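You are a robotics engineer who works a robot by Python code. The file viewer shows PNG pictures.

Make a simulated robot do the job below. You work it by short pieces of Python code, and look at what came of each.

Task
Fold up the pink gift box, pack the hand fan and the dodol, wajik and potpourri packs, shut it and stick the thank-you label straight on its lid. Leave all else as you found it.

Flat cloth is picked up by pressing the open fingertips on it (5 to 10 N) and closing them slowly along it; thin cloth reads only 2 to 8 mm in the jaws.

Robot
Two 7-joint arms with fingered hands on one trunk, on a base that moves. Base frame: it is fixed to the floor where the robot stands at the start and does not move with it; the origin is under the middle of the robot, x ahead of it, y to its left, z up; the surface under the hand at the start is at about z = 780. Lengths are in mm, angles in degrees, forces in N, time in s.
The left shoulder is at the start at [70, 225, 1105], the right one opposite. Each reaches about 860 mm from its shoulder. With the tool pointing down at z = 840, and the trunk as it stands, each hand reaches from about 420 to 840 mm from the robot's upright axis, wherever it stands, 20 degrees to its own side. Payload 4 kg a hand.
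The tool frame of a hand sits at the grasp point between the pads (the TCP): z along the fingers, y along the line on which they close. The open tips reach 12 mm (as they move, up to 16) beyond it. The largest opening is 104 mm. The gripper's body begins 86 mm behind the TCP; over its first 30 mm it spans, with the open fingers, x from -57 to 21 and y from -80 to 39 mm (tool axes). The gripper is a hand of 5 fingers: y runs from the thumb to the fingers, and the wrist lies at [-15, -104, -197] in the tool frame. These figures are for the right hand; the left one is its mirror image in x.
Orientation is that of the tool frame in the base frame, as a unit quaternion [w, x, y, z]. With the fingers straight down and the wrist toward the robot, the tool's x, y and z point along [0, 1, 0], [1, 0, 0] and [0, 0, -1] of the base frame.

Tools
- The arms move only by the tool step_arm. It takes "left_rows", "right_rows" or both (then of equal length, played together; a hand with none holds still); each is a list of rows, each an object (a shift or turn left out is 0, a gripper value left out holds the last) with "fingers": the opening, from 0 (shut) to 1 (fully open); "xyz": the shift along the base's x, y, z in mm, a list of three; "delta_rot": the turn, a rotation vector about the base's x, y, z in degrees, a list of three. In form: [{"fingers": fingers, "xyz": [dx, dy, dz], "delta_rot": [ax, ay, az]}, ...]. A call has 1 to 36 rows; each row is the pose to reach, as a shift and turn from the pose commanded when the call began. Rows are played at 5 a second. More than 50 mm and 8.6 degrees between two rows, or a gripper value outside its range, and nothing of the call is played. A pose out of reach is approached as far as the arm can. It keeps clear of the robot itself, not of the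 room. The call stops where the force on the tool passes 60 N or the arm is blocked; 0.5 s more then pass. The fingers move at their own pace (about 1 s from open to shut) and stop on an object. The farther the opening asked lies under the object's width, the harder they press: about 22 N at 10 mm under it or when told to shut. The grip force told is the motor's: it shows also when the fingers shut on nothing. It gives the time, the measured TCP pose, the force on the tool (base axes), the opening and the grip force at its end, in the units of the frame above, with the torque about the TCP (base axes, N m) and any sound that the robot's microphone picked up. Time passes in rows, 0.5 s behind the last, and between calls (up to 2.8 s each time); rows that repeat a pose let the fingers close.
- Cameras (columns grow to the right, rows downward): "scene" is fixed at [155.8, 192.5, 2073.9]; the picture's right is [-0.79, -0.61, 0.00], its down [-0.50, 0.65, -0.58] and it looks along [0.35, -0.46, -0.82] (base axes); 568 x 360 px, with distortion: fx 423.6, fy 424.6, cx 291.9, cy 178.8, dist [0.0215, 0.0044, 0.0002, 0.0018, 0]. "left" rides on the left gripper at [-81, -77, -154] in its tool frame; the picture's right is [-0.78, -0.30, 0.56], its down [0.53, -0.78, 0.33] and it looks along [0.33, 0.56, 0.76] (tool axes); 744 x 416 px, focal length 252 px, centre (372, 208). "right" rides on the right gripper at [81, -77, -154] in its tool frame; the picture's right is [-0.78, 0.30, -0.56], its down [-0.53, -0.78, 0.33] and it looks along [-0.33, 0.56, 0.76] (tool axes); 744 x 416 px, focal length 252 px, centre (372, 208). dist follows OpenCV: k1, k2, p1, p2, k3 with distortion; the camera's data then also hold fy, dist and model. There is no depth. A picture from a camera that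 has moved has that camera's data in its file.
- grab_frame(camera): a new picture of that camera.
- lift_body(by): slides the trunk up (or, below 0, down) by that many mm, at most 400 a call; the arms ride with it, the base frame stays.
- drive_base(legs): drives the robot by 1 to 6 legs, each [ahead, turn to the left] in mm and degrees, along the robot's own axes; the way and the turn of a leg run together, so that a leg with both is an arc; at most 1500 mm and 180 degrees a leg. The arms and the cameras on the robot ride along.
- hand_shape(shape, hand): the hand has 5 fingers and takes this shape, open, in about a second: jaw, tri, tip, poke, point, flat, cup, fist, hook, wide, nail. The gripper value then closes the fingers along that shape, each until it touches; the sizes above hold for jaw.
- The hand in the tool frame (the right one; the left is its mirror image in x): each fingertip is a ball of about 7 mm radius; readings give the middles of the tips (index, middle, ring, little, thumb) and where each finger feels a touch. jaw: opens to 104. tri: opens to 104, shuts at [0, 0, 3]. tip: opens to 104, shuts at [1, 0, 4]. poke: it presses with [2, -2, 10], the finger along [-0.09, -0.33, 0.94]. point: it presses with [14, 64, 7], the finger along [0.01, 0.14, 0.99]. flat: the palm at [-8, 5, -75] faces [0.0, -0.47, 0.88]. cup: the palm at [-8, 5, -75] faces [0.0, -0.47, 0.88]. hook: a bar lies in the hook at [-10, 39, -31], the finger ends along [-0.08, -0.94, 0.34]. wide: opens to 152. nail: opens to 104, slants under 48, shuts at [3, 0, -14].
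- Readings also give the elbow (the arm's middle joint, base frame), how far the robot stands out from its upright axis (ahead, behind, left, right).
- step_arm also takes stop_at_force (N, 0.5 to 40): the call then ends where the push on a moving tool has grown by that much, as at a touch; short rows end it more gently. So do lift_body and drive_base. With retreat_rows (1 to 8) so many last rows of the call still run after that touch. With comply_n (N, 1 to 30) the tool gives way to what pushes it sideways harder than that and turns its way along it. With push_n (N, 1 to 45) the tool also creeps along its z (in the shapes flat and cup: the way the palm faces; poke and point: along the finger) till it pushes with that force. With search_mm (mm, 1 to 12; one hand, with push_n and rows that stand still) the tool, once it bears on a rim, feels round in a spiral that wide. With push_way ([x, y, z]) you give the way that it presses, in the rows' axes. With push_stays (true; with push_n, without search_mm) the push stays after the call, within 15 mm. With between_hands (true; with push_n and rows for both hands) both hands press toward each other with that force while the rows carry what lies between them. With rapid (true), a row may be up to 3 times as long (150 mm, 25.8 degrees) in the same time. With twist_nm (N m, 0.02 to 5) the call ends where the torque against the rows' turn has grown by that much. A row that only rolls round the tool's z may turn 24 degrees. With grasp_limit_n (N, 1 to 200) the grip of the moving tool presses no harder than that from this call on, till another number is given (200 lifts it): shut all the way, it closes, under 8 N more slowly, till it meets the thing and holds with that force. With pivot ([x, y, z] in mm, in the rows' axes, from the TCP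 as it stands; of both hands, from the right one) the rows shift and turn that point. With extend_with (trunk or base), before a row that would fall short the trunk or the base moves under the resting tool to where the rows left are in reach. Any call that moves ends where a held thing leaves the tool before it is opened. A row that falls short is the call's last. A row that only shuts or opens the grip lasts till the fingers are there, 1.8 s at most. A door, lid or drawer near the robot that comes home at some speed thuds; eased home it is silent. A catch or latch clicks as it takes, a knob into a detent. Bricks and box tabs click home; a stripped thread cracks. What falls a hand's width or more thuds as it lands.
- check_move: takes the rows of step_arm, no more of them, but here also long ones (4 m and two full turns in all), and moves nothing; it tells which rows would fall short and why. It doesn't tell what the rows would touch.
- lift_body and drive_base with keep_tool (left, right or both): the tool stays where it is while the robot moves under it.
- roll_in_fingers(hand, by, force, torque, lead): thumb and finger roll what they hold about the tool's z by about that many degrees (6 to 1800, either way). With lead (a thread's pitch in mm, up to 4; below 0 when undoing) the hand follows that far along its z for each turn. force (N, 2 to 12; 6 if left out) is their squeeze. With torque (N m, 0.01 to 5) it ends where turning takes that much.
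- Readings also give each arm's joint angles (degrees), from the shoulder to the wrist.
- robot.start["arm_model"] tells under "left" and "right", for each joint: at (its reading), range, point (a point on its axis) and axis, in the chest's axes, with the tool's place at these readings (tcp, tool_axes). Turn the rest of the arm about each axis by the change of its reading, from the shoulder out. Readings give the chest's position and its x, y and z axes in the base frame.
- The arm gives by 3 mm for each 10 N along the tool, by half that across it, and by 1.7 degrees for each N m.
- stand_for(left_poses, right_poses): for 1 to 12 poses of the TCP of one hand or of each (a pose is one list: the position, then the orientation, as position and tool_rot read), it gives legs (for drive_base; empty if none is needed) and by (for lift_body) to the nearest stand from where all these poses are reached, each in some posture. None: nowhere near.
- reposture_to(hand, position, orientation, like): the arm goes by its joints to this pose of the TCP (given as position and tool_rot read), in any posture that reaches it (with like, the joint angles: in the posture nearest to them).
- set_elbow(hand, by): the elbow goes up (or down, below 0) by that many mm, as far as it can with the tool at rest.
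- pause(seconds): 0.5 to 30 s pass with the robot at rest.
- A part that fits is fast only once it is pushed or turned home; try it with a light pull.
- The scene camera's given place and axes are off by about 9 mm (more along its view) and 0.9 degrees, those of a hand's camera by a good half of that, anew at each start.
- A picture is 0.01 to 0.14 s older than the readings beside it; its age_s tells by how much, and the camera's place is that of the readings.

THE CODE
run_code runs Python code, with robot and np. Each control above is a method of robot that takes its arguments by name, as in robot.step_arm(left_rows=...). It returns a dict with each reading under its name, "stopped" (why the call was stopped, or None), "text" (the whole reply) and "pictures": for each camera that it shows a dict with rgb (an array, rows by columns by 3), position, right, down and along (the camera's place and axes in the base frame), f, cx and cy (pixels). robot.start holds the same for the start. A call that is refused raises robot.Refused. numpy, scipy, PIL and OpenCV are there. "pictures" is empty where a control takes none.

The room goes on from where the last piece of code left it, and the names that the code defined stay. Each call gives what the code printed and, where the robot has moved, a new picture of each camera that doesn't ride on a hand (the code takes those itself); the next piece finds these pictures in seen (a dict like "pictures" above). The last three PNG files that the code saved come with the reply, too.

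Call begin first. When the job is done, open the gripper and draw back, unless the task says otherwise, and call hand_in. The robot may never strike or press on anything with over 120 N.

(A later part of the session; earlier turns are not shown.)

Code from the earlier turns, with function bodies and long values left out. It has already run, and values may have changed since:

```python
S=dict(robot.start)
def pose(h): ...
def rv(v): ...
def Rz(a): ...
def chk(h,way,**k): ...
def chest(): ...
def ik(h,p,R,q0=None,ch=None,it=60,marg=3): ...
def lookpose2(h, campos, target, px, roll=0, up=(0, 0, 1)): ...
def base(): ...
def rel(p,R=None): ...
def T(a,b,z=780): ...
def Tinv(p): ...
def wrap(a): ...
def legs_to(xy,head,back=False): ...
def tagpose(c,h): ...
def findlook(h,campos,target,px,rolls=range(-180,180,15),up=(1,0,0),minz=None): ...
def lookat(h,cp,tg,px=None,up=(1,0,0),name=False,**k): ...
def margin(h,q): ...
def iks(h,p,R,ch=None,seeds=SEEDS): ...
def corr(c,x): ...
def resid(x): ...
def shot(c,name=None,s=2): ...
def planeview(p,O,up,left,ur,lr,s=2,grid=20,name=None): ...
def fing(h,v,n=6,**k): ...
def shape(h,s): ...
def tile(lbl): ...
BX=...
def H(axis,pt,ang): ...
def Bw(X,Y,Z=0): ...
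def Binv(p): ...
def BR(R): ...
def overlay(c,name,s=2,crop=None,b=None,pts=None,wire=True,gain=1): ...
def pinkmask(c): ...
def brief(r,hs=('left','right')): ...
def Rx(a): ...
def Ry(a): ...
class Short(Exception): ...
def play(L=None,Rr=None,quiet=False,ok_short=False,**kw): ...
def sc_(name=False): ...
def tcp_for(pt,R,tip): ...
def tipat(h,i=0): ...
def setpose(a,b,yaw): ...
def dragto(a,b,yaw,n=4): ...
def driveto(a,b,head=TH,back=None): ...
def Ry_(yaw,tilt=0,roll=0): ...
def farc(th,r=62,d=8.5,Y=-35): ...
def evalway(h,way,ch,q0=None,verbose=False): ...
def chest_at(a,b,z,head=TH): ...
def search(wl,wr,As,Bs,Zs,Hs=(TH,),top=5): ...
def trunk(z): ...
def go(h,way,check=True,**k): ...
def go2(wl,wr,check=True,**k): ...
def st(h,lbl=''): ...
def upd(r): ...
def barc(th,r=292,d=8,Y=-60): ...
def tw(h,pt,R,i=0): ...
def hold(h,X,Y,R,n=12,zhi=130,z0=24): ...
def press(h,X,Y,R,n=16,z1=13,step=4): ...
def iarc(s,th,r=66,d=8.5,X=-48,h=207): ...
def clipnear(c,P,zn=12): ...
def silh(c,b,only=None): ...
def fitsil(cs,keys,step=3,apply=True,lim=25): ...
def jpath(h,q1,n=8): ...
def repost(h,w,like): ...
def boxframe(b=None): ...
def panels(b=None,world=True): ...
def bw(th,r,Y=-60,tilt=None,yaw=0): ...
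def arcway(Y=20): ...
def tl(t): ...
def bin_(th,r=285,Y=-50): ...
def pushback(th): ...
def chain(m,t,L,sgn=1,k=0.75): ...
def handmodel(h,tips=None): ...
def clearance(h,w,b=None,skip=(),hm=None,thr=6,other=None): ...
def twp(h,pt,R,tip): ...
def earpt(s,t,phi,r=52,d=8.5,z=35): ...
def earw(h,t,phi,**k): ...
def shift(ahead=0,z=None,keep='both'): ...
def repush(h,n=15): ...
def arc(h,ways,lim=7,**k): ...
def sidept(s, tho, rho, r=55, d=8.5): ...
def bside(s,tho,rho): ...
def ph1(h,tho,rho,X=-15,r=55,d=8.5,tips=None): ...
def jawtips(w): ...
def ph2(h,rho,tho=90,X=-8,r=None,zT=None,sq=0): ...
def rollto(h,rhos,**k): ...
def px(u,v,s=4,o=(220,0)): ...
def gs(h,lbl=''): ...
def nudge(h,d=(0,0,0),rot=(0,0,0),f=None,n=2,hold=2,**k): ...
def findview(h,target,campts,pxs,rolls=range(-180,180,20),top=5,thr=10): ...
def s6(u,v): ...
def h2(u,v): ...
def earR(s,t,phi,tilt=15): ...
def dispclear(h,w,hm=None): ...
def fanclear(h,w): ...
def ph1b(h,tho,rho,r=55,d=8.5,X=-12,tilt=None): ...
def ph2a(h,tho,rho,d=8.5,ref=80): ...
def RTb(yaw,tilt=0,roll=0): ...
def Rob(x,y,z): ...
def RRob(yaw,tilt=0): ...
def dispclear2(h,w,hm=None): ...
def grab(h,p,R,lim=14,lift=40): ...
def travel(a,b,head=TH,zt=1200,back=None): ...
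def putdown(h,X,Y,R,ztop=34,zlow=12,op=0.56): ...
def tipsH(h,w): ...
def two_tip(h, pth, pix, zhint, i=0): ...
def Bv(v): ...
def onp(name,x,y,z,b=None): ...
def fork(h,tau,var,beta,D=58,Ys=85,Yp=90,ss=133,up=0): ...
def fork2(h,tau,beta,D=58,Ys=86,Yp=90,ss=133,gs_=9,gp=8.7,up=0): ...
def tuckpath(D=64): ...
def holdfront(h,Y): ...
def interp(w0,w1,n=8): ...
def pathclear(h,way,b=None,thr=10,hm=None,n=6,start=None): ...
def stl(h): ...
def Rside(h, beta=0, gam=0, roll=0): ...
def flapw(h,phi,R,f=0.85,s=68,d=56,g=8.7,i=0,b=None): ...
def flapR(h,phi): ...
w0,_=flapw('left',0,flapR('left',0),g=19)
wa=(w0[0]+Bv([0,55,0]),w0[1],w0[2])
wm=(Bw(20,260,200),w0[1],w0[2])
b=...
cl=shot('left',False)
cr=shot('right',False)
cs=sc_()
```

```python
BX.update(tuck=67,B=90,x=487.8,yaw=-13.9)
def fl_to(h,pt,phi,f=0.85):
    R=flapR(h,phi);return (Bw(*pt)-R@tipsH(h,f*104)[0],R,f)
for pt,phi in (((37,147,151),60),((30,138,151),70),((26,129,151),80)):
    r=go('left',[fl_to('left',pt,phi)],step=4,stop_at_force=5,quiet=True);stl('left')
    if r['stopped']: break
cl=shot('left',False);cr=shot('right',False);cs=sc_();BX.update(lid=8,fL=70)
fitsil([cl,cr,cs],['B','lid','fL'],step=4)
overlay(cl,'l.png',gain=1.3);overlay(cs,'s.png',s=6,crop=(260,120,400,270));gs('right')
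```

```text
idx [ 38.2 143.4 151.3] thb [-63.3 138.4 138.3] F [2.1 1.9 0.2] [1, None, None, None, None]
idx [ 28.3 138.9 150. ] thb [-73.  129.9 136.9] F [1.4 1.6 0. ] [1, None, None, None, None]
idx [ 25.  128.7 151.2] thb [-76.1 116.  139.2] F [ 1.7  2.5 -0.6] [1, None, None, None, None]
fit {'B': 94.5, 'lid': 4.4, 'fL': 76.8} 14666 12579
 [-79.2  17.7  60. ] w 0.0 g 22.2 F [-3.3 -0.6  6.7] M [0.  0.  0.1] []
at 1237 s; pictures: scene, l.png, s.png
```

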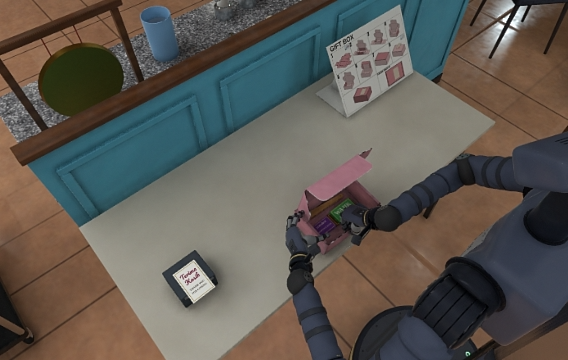

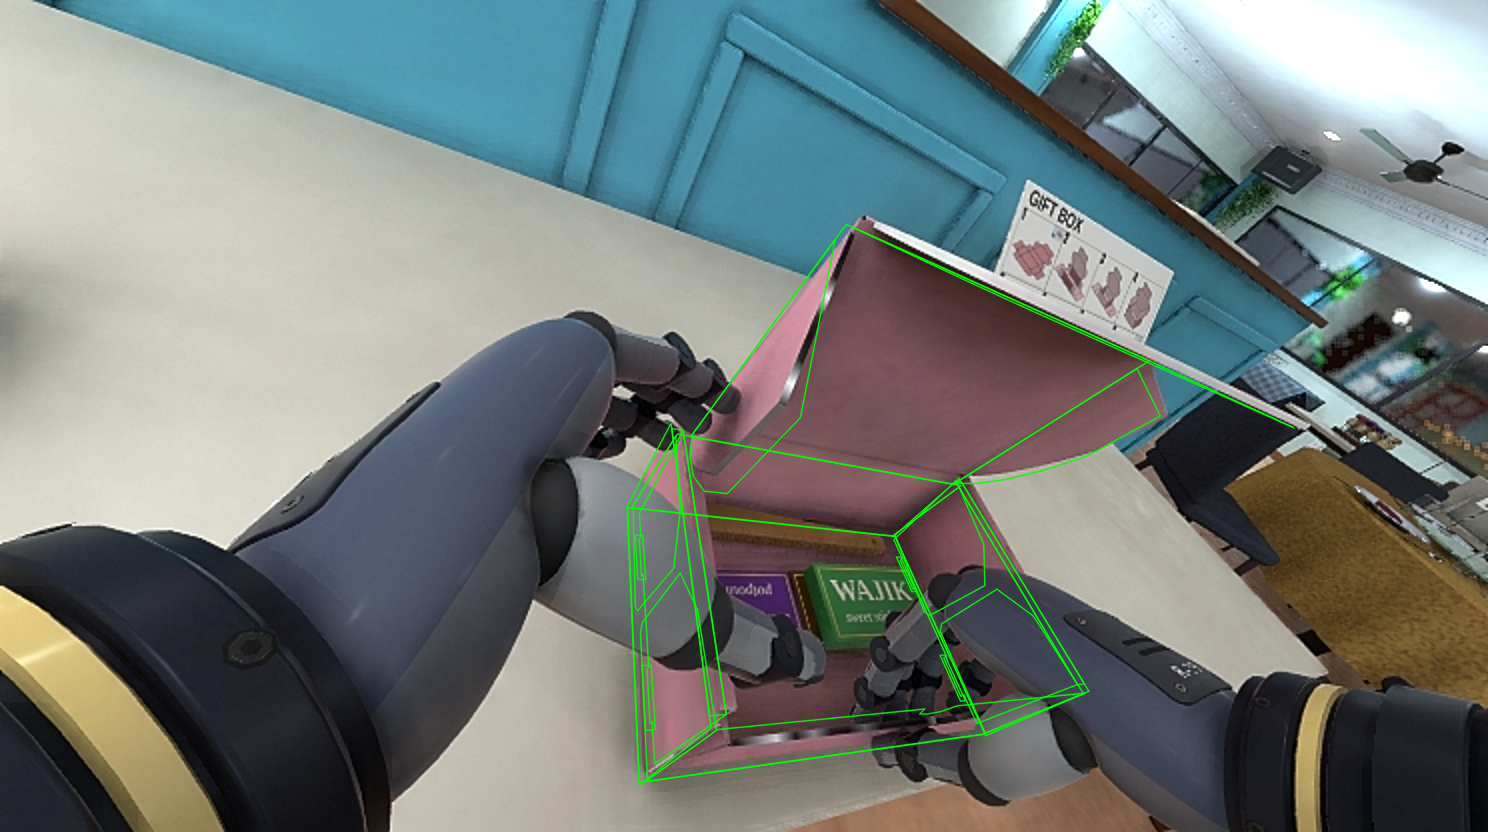

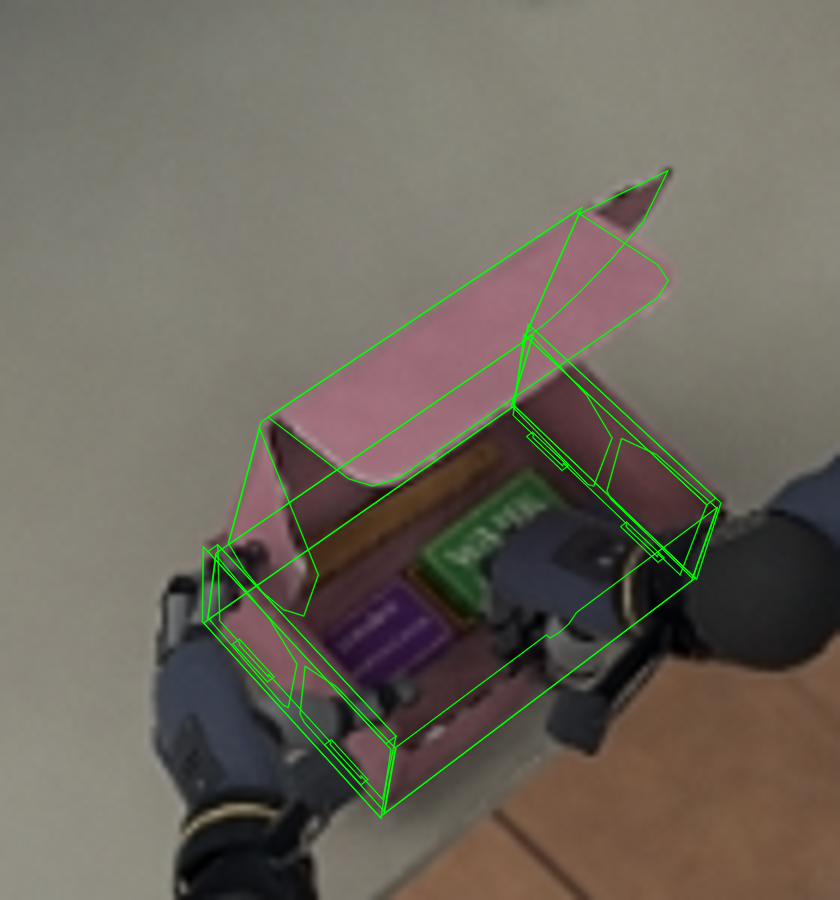

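```python
for pt,phi in (((22,119,151),88),((21,110,151),95)):
    r=go('left',[fl_to('left',pt,phi)],step=3,stop_at_force=5,quiet=True,hold=1);stl('left')
    if r['stopped']: break
cl=shot('left',False);cr=shot('right',False);cs=sc_();BX.update(lid=9,fL=96,B=90)
fitsil([cl,cr,cs],['x','y','yaw','lid','fL','tuck'],step=3)
overlay(cl,'l.png',gain=1.3);overlay(cr,'r.png',gain=1.3);overlay(cs,'s.png',s=6,crop=(260,120,400,270));gs('right')
```

```text
idx [ 23.  119.6 149.6] thb [-78.5 103.7 137.1] F [ 1.3  3.2 -0.9] [1, None, None, None, None]
idx [ 20.2 106.8 152.1] thb [-79.4  90.2 139.1] F [-0.9  2.7 -0.4] [1, None, None, None, None]
fit {'x': 487.4, 'y': -493.6, 'yaw': -14.5, 'lid': 7.4, 'fL': 102.2, 'tuck': 64.2} 11398 8207
 [-78.6  19.   59.2] w 0.0 g 22.4 F [ 0.8 -2.   6.6] M [-0.   0.   0.2] []
at 1240 s; pictures: scene, l.png, r.png, s.png
```

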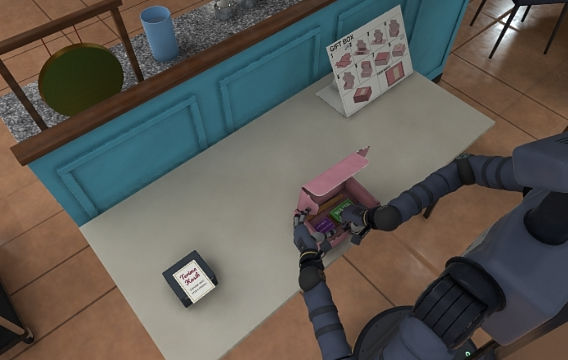

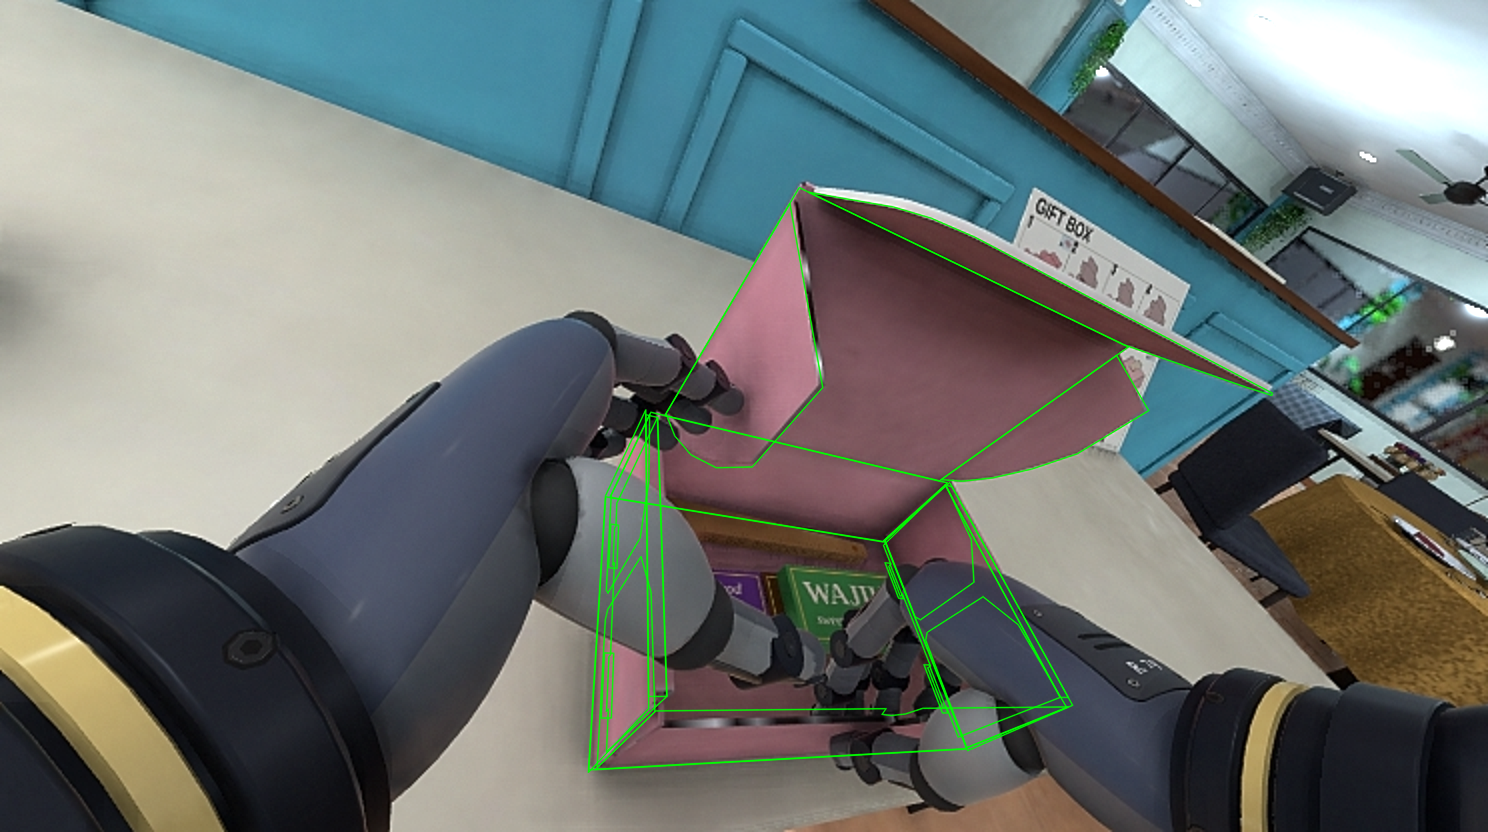

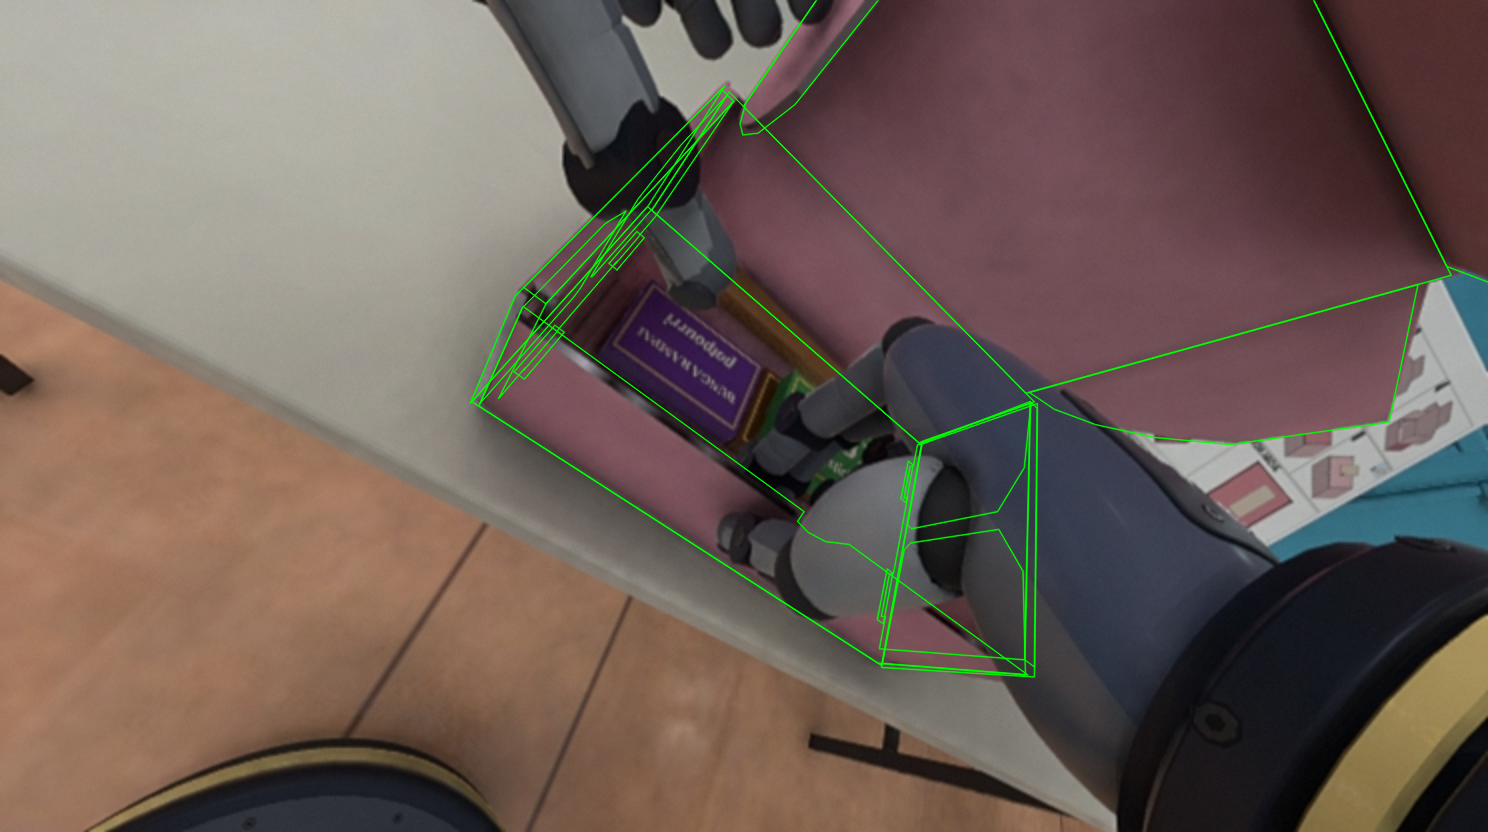

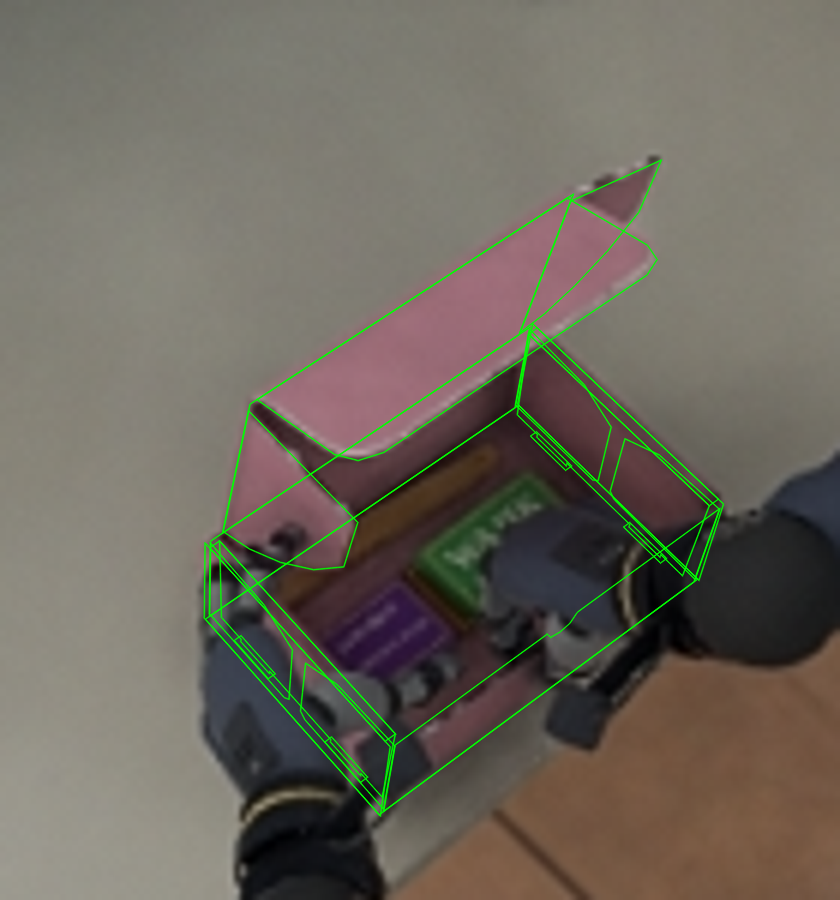

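```python
p,R=pose('left')
go('left',[(p+Bv([4,25,0]),R),(p+Bv([6,50,0]),R)],step=6,quiet=True,stop_at_force=5)
go('left',[(p+Bv([0,100,25]),R)],quiet=True,hold=1)
cl=shot('left',False);cr=shot('right',False);cs=sc_();BX.update(lid=4,fL=68,B=88)
fitsil([cl,cr,cs],['x','y','yaw','B','lid','fL','tuck'],step=3)
overlay(cl,'l.png',gain=1.3);gs('right')
```

```text
fit {'x': 487.0, 'y': -495.2, 'yaw': -16.2, 'B': 89.4, 'lid': 6.2, 'fL': 70.2, 'tuck': 65.6} 14762 9032
 [-79.1  17.2  59. ] w 0.0 g 22.6 F [ 0.9 -1.   6.3] M [0.  0.  0.2] []
at 1244 s; pictures: scene, l.png
```

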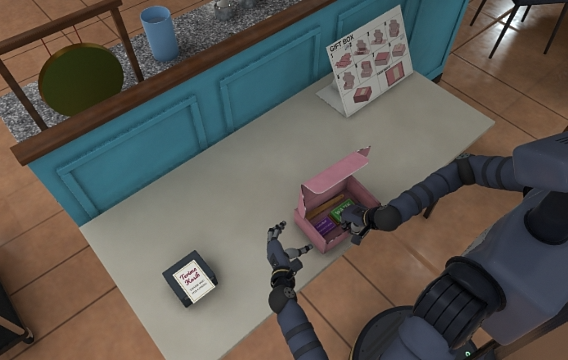

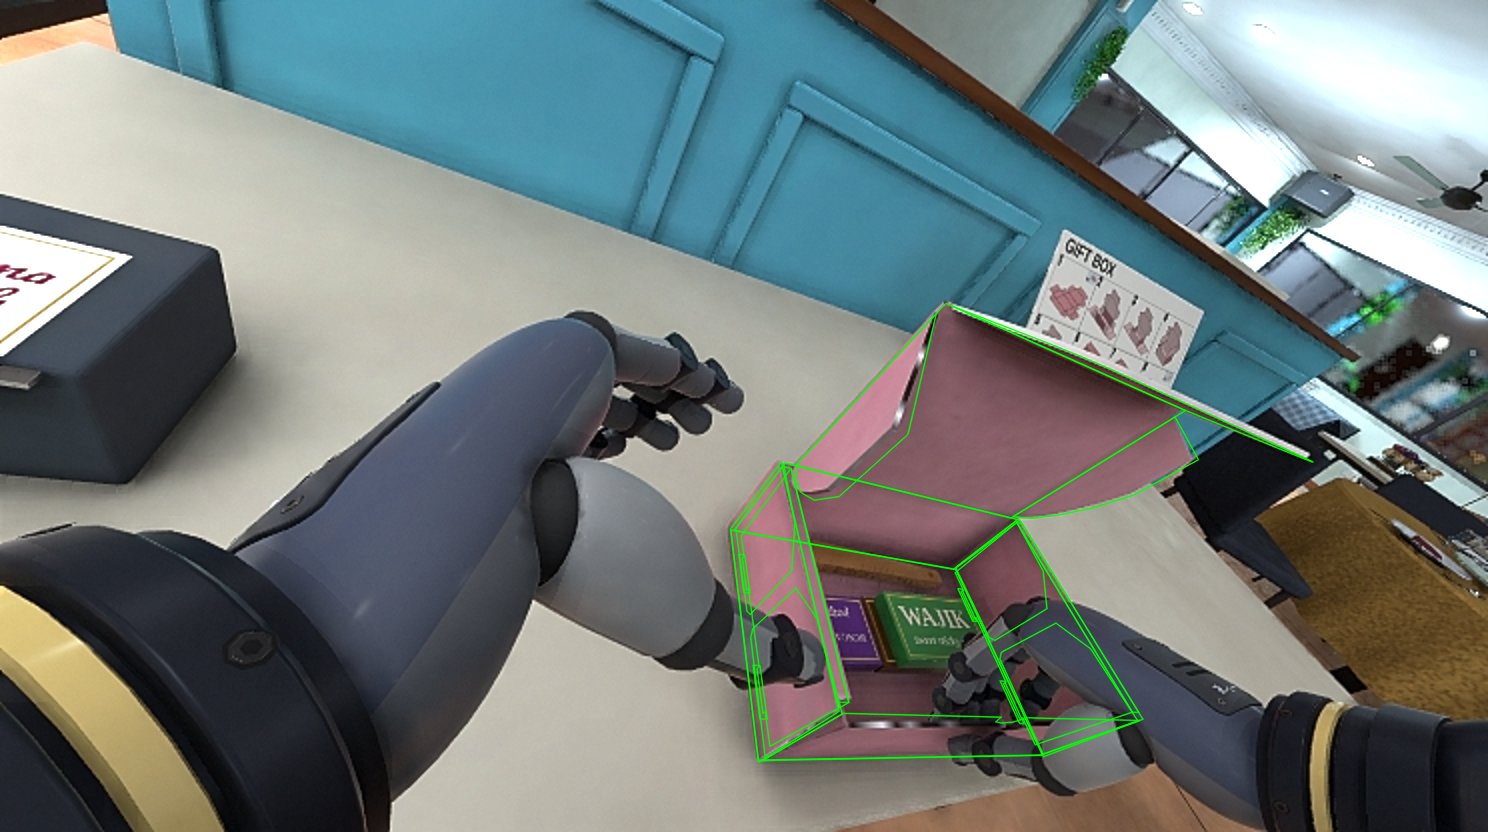

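```python
BX['fL']=68;BX['yaw']=-15.3
nudge('right',(0,0,2.0),f=0)
fing('right',0.28,n=3,quiet=True);gs('right')
p,R=pose('right')
go('right',[(p+[0,0,55],R)],step=12,stop_at_force=4,quiet=True)
wRs=(Bw(10,-270,200),flapR('right',0),0.85)
way=[(Bw(-70,-120,150),Ry_(10)),(Bw(-40,-260,190),Ry_(30))]
print(pathclear('right',way+[wRs],thr=8))
print(evalway('right',interp(pose('right'),way[0],3)+interp(way[0],way[1],3)+interp(way[1],wRs,8),chest(),q0=S['right_joint angles'],verbose=True))
print(chk('right',way+[wRs])[:300])
```

```text
[-79.1  18.1  59.2] w 0.0 g 22.5 F [ 0.5 -1.3  3. ] M [-0.1 -0.   0.1] []
 [-80.5  18.8  59.5] w 31.0 g 0.1 F [-1.  -0.2  0.1] M [-0. -0. -0.] []
0
[ 47.8  22.  -79.4 115.6  14.9 -94.4  79.5] 0.0 [-192.1 -360.8  282.6]
[ 48.2  31.1 -77.4 122.   18.1 -91.   76.5] 0.0 [-202.4 -410.3  298.7]
[ 48.6  40.8 -75.2 127.   21.9 -86.   72.9] 0.0 [-220.  -458.5  320.6]
[ 50.2  52.2 -73.  129.   29.4 -74.5  63.5] 0.1 [-246.2 -508.3  355.7]
[ 52.2  62.8 -71.5 128.3  39.3 -62.4  51.1] 0.1 [-278.1 -546.3  392.5]
[ 54.8  71.6 -71.2 125.   52.9 -51.7  34.2] 0.0 [-309.4 -570.8  425.3]
[ 53.6  73.8 -70.5 121.6  61.1 -43.7  32. ] 0.0 [-319.9 -576.   430.5]
[ 52.4  75.3 -70.4 117.8  71.1 -36.2  27.7] 0.1 [-327.7 -579.3  433.7]
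[ 51.   76.2 -70.5 113.9  84.1 -29.9  20.3] 0.2 [-332.8 -581.2  434.7]
[ 48.6  76.4 -69.8 109.8 100.9 -25.4   9. ] 0.3 [-335.9 -581.8  432.3]
[ 44.   75.8 -66.7 105.7 120.1 -23.6  -5.1] 0.2 [-338.1 -581.   425. ]
[ 37.4  74.3 -61.2 101.5 137.4 -24.6 -17.8] 0.0 [-340.5 -578.7  412.2]
[ 30.8  72.1 -55.2  97.5 150.6 -27.1 -26.4] 0.1 [-343.  -574.9  395.7]
[ 25.3  69.3 -50.   93.7 160.2 -30.3 -31.5] 0.0 [-345.5 -569.3  377.5]
(np.float64(3.7704240197786305), np.float64(1062.5526727605925))
every row is in reach
right fingertips at the last pose, as now bent (base frame): [[446.0, -755.0, 985.0], [447.0, -762.0, 970.0], [446.0, -772.0, 957.0], [447.0, -790.0, 948.0], [403.0, -752.0, 977.0]]
at 1249 s; pictures: scene
```

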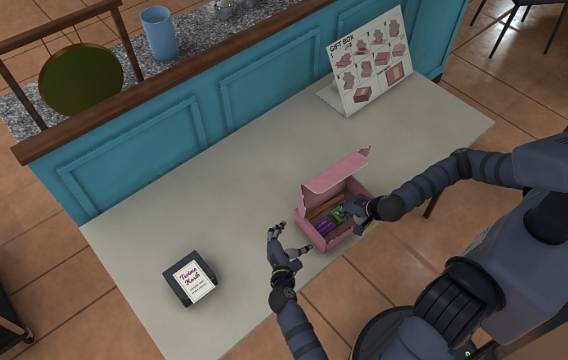

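```python
go('right',way+[wRs])
wayL=[(Bw(-40,250,200),Ry_(-30),0.3),(Bw(-80,110,150),Ry_(-10),0.3),(Bw(-80,-20,125),Ry_(0),0.3)]
print(pathclear('left',wayL,thr=8,hm=handmodel('left',jawtips(40))))
print(chk('left',wayL)[:300])
```

```text
t=1253.3 stop=
 r B=[  10.2 -270.2  200.2] F(B)=[ 0.9  0.5 -1.2] w=88.0 g=0.0 touch=None q=[20, 67, -42, 94, 152, -32, -25]
0
every row is in reach
left fingertips at the last pose, as now bent (base frame): [[454.0, -513.0, 903.0], [459.0, -497.0, 903.0], [463.0, -480.0, 906.0], [468.0, -466.0, 923.0], [357.0, -480.0, 903.0]]
at 1253 s; pictures: scene
```

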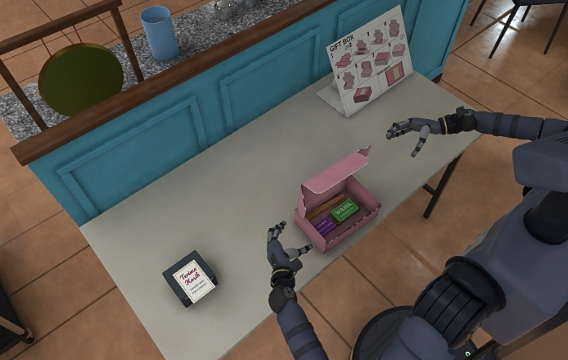

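```python
go('left',wayL,hold=1,quiet=True)
cl=shot('left',False);cr=shot('right',False);cs=sc_()
fitsil([cl,cr,cs],['x','y','yaw','B','lid','fL','tuck','F'],step=2)
overlay(cl,'l.png',gain=1.3);overlay(cr,'r.png',gain=1.3);
```

```text
fit {'x': 486.4, 'y': -497.8, 'yaw': -15.2, 'B': 90.0, 'lid': 5.5, 'fL': 70.8, 'tuck': 65.2, 'F': 86.3} 21329 20414
at 1258 s; pictures: scene, l.png, r.png
```

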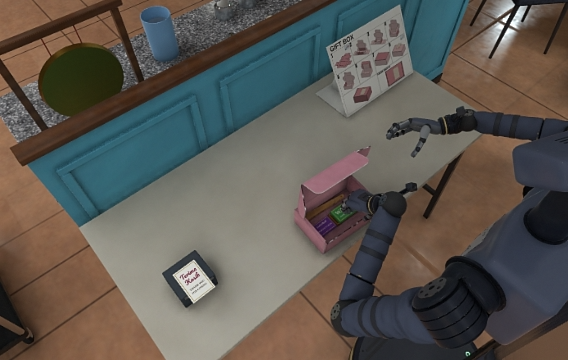

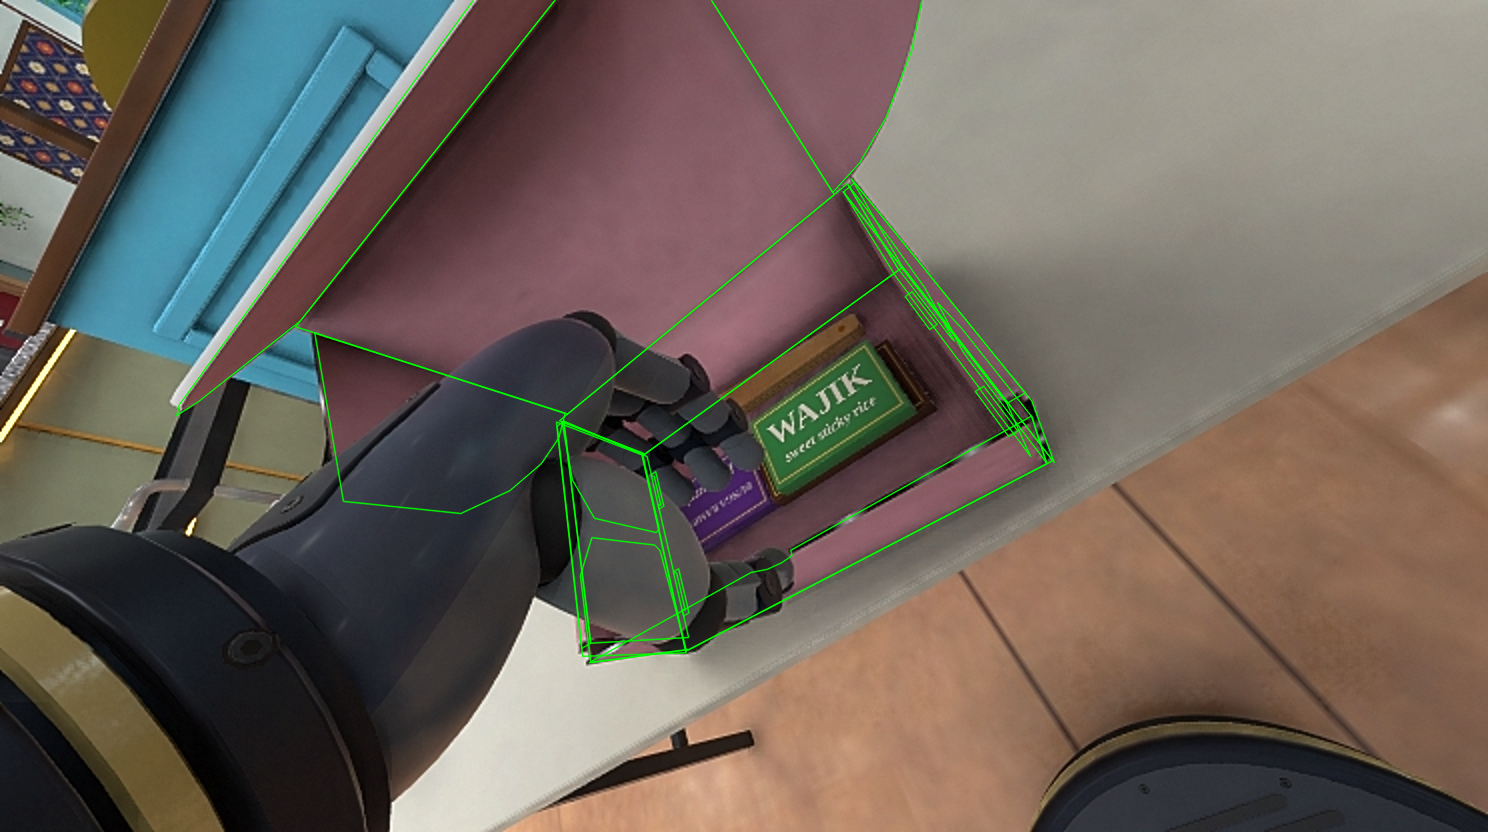

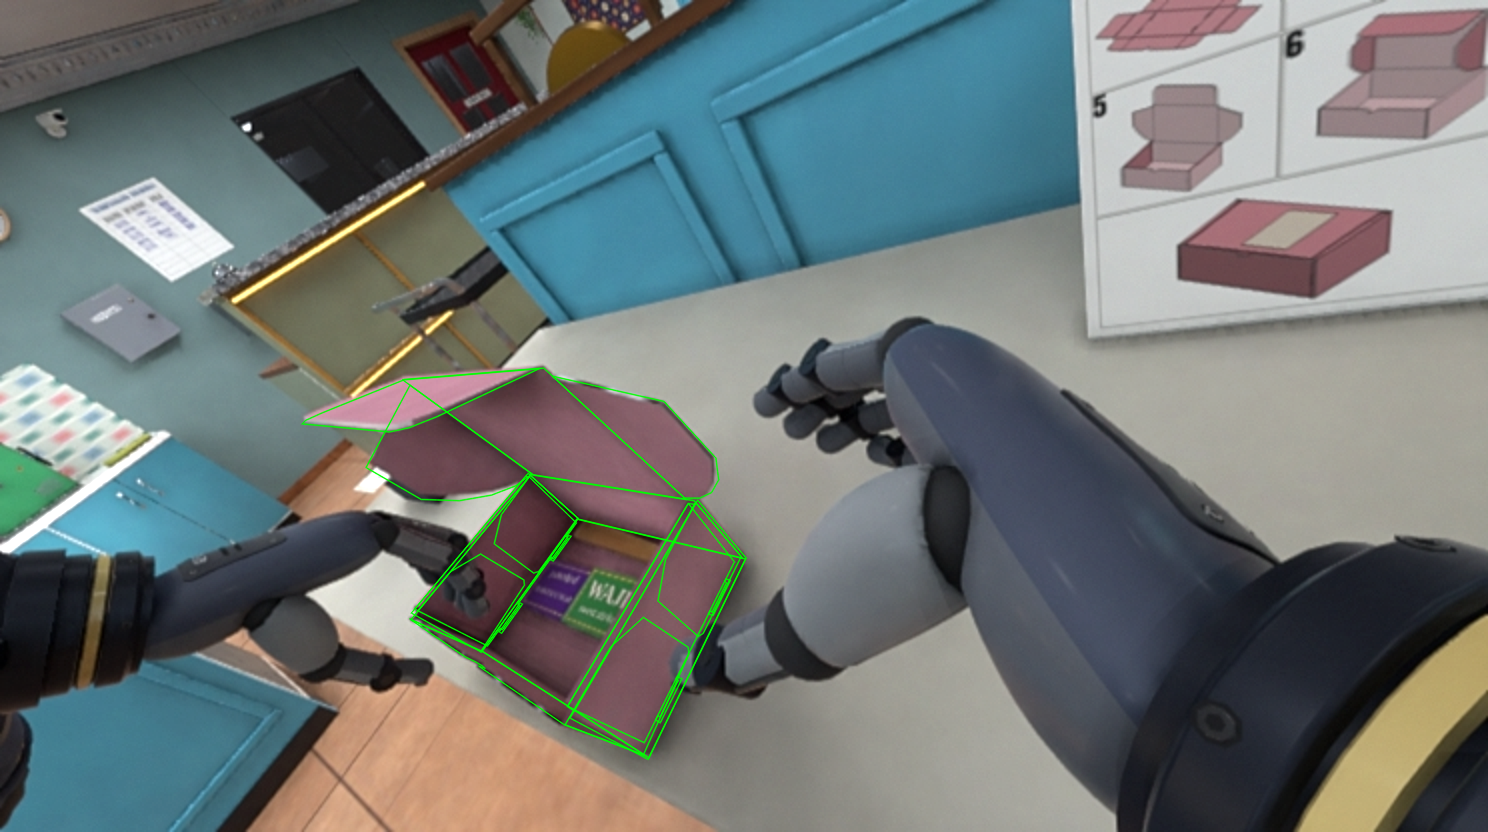

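```python
go('left',[(Bw(-79.5,-20,110),Ry_(0),0.3),(Bw(-79.5,-20,60),Ry_(0),0.3)],step=15,stop_at_force=4,quiet=True);gs('left')
assert not S['stopped']
fing('left',0,n=6,grasp_limit_n=22,quiet=True);gs('left')
p0=pose('left')[0].copy()
nudge('left',(20,8,0),(0,0,1),f=0,n=8,stop_at_force=6)
for i in range(5):
    nudge('left',(0,0,-1.0),f=0)
    if S['left_wrist_force'][2]>7.5: break
d=pose('left')[0]-p0;BX['x']+=d[0];BX['y']+=d[1];BX['yaw']+=1
cl=shot('left',False);cr=shot('right',False);cs=sc_()
fitsil([cl,cr,cs],['x','y','yaw','B','lid','F'],step=2)
overlay(cr,'r.png',gain=1.3);
```

```text
[-79.2 -19.4  62.7] w 30.6 g 0.0 F [-0.1  0.2 -0.7] M [-0. -0. -0.] []
 [-79.3 -19.6  62.6] w 0.0 g 22.1 F [-0.7 -0.1  0.2] M [-0.  -0.  -0.1] []
 [-61.3 -11.4  62.6] w 0.0 g 22.3 F [-0.6 -0.3 -0.1] M [-0.  -0.1 -0.1] []
 [-61.3 -11.5  62.4] w 0.0 g 21.5 F [-0.3  0.7  2.5] M [ 0.  -0.1 -0.1] []
 [-61.3 -11.6  62.1] w 0.0 g 21.7 F [-0.8  1.   6.2] M [ 0.  -0.  -0.1] []
 [-61.3 -11.6  62.1] w 0.0 g 22.2 F [-1.  -0.2  6.8] M [ 0.1 -0.  -0.1] []
 [-61.8 -11.3  61.3] w 0.0 g 22.0 F [-1.4  0.8  8.2] M [ 0.1 -0.  -0.1] []
fit {'x': 505.6, 'y': -488.3, 'yaw': -11.1, 'B': 91.6, 'lid': 2.1, 'F': 85.8} 27245 21261
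at 1269 s; pictures: scene, r.png
```

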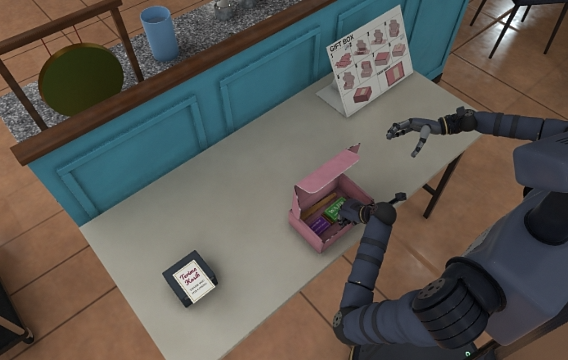

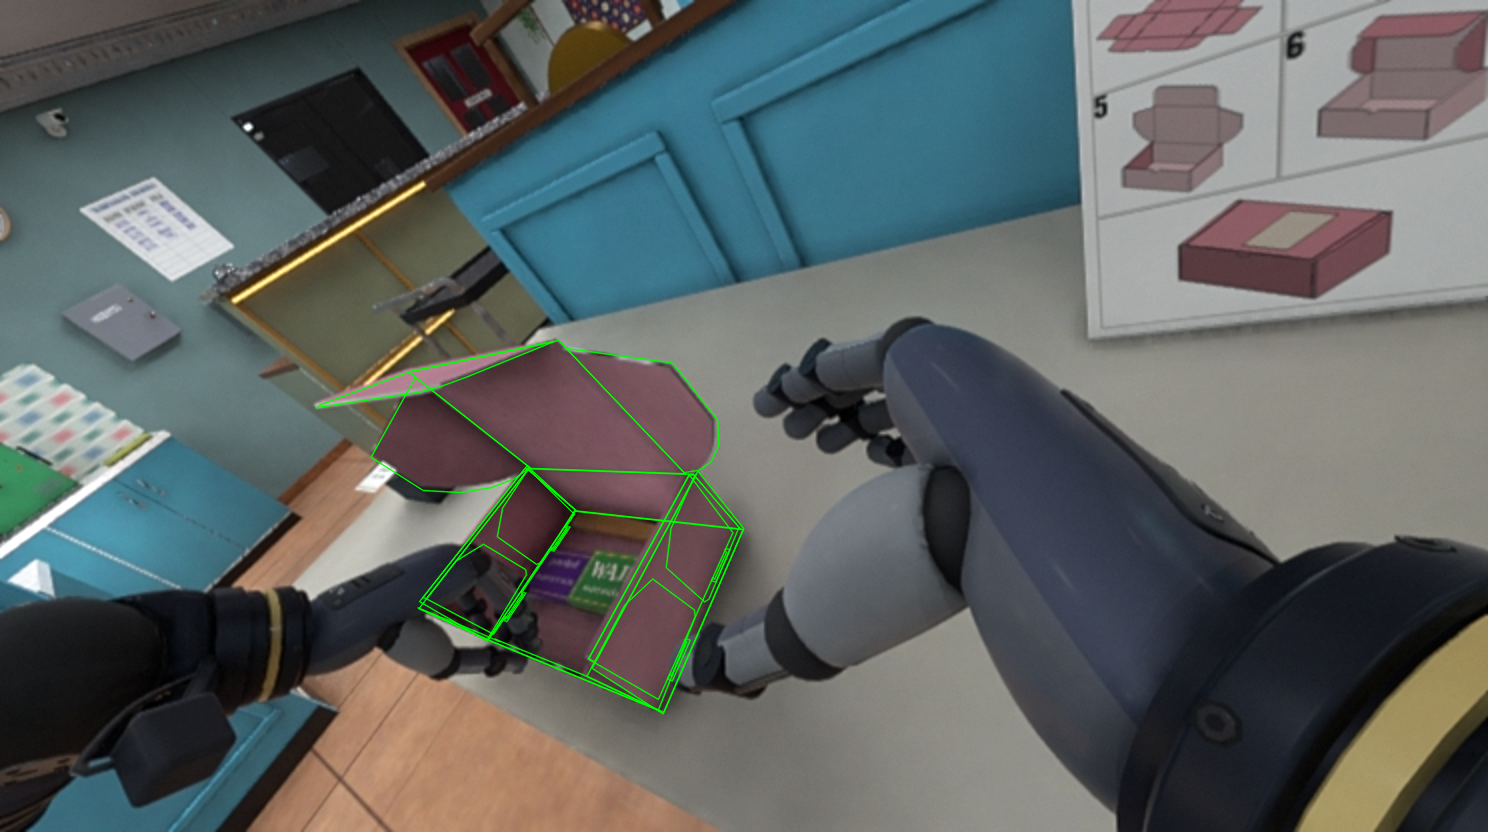

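```python
BX.update(B=90,lid=4.5)
RP_=[((84,-167,144),5),((74,-168,144),15),((63,-166,144),27),((53,-162,144),38),((43,-156,144),50),((34,-147,144),60),((27,-138,144),70),((23,-129,144),80),((20,-119,144),88),((19,-110,144),95)]
WR=[fl_to('right',*x) for x in RP_]
w0=fl_to('right',(94,-167,144),0);wa=(w0[0]+Bv([0,-55,0]),w0[1],w0[2])
print(pathclear('right',[wa,w0],thr=6))
for w,ph in ((WR[7],78),(WR[9],100)): print(clearance('right',w,dict(BX,fR=ph,lid=8),thr=8,other=('left',pose('left'),None)))
print(chk('right',[wa,w0]+WR)[:300])
go('right',[wa],quiet=True)
go('right',[w0],step=12,stop_at_force=3,quiet=True,hold=1);stl('right')
assert not S['stopped']
for w in WR[:8]:
    r=go('right',[w],step=4,stop_at_force=5,quiet=True);stl('right')
    if r['stopped']: break
cl=shot('left',False);cr=shot('right',False);cs=sc_();BX.update(lid=9,fR=72)
fitsil([cl,cr,cs],['x','y','yaw','lid','fR'],step=3)
overlay(cl,'l.png',gain=1.3);overlay(cr,'r.png',gain=1.3);gs('left')
```

```text
0
idxT/fR:1 midT/fR:7
idxT/fR:0 midT/fR:7
every row is in reach
right fingertips at the last pose, as now bent (base frame): [[505.0, -598.0, 925.0], [503.0, -605.0, 909.0], [501.0, -615.0, 896.0], [492.0, -633.0, 888.0], [408.0, -561.0, 911.0]]
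idx [  96.4 -164.4  145.5] thb [  -5.3 -179.9  131. ] F [0.7 0.1 0.1] []
idx [  83.  -167.3  145.2] thb [ -19.1 -180.9  131.7] F [ 0.6 -0.7 -0.2] []
idx [  73.1 -167.8  143.1] thb [ -29.9 -178.4  129.6] F [ 0.6  0.8 -1. ] [1, None, None, None, None]
idx [  64.1 -167.5  142.8] thb [ -38.4 -173.1  129.6] F [ 1.1  0.5 -0.8] [1, None, None, None, None]
idx [  53.7 -160.9  141.2] thb [ -50.1 -163.5  127.8] F [ 1.6 -1.5 -0.5] [1, None, None, None, None]
idx [  44.5 -154.   145.1] thb [ -59.3 -153.   131.4] F [ 2.  -1.9  0. ] [1, None, None, None, None]
idx [  35.5 -145.2  146. ] thb [ -67.7 -140.   132.2] F [ 2.4 -1.7 -1.6] [1, None, None, None, None]
idx [  26.8 -137.5  147.2] thb [ -76.1 -129.   132.6] F [ 2.3 -0.8 -0.2] [1, None, None, None, None]
idx [  19.7 -127.3  143.8] thb [ -80.7 -114.4  130.3] F [ 2.2 -1.5 -0.7] [1, None, None, None, None]
fit {'x': 504.8, 'y': -488.7, 'yaw': -10.9, 'lid': 8.9, 'fR': 77.9} 17346 17089
 [-78.1 -18.8  61.4] w 0.0 g 22.3 F [-0.2  1.8  7.4] M [ 0. -0. -0.] []
at 1283 s; pictures: scene, l.png, r.png
```

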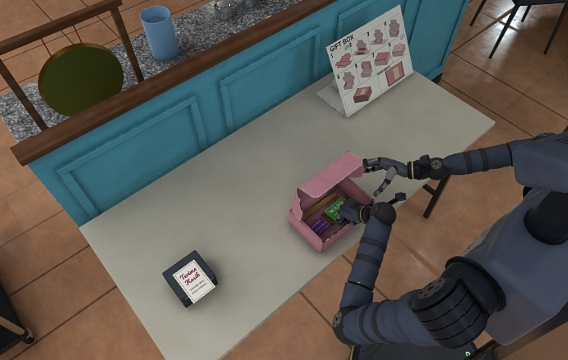

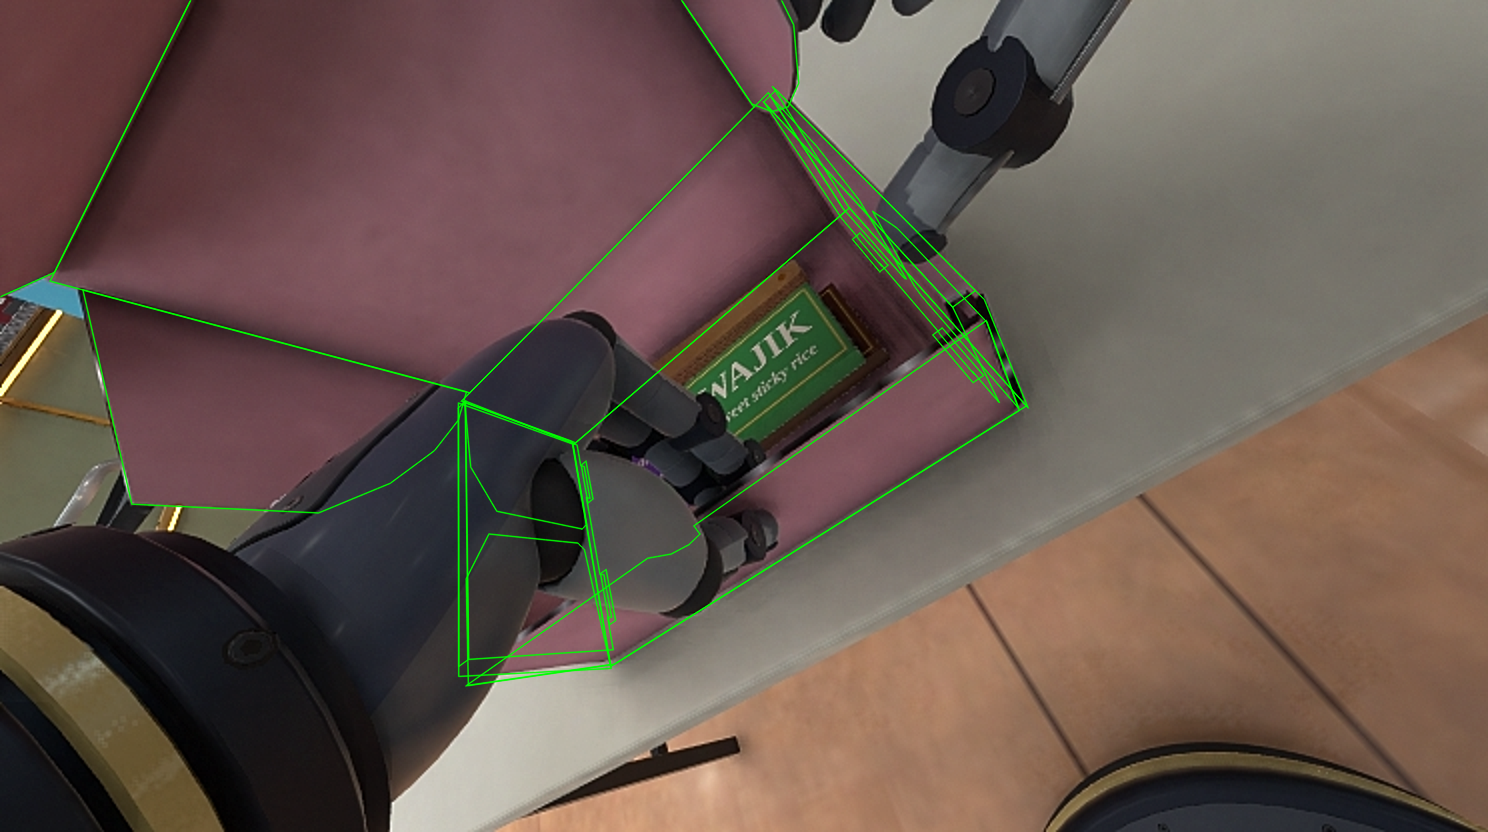

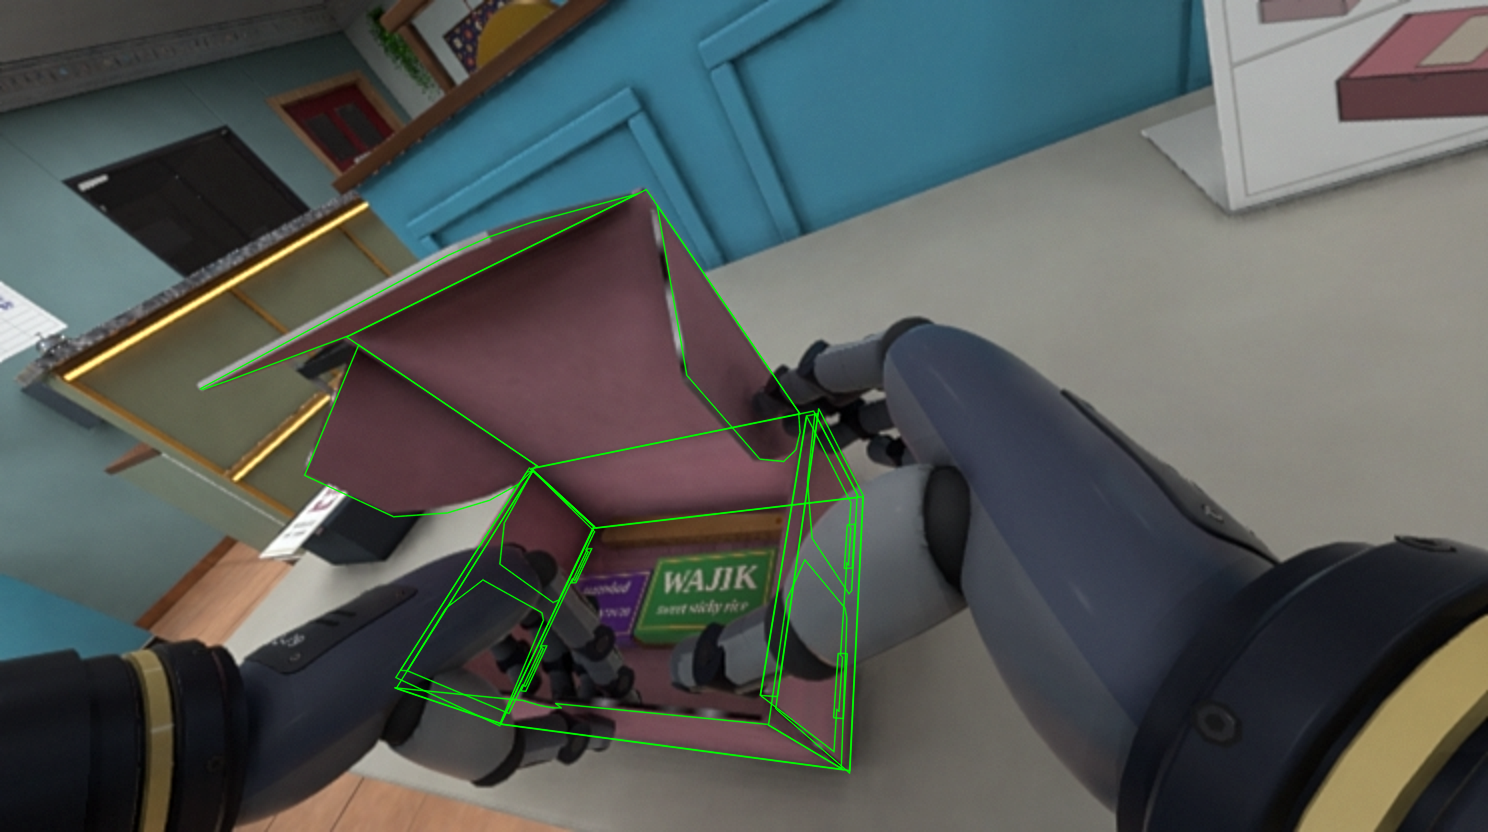

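```python
for w in WR[8:]:
    r=go('right',[w],step=3,stop_at_force=5,quiet=True,hold=1);stl('right')
    if r['stopped']: break
cl=shot('left',False);cr=shot('right',False);cs=sc_();BX.update(fR=99)
fitsil([cl,cr,cs],['x','y','yaw','lid','fR'],step=2)
overlay(cr,'r.png',gain=1.3);gs('left')
```

```text
idx [  21.2 -116.   143.9] thb [ -80.5 -100.   129.8] F [-0.3 -1.5  0.5] [1, None, None, None, None]
idx [  17.7 -109.6  142. ] thb [-82.6 -90.  128. ] F [ 0.5 -2.1  0.1] [1, None, None, None, None]
fit {'x': 505.2, 'y': -489.5, 'yaw': -10.9, 'lid': 7.5, 'fR': 101.5} 19050 17081
 [-77.3 -16.8  61.1] w 0.0 g 21.8 F [-0.3  3.3  7.2] M [ 0. -0.  0.] []
at 1286 s; pictures: scene, r.png
```

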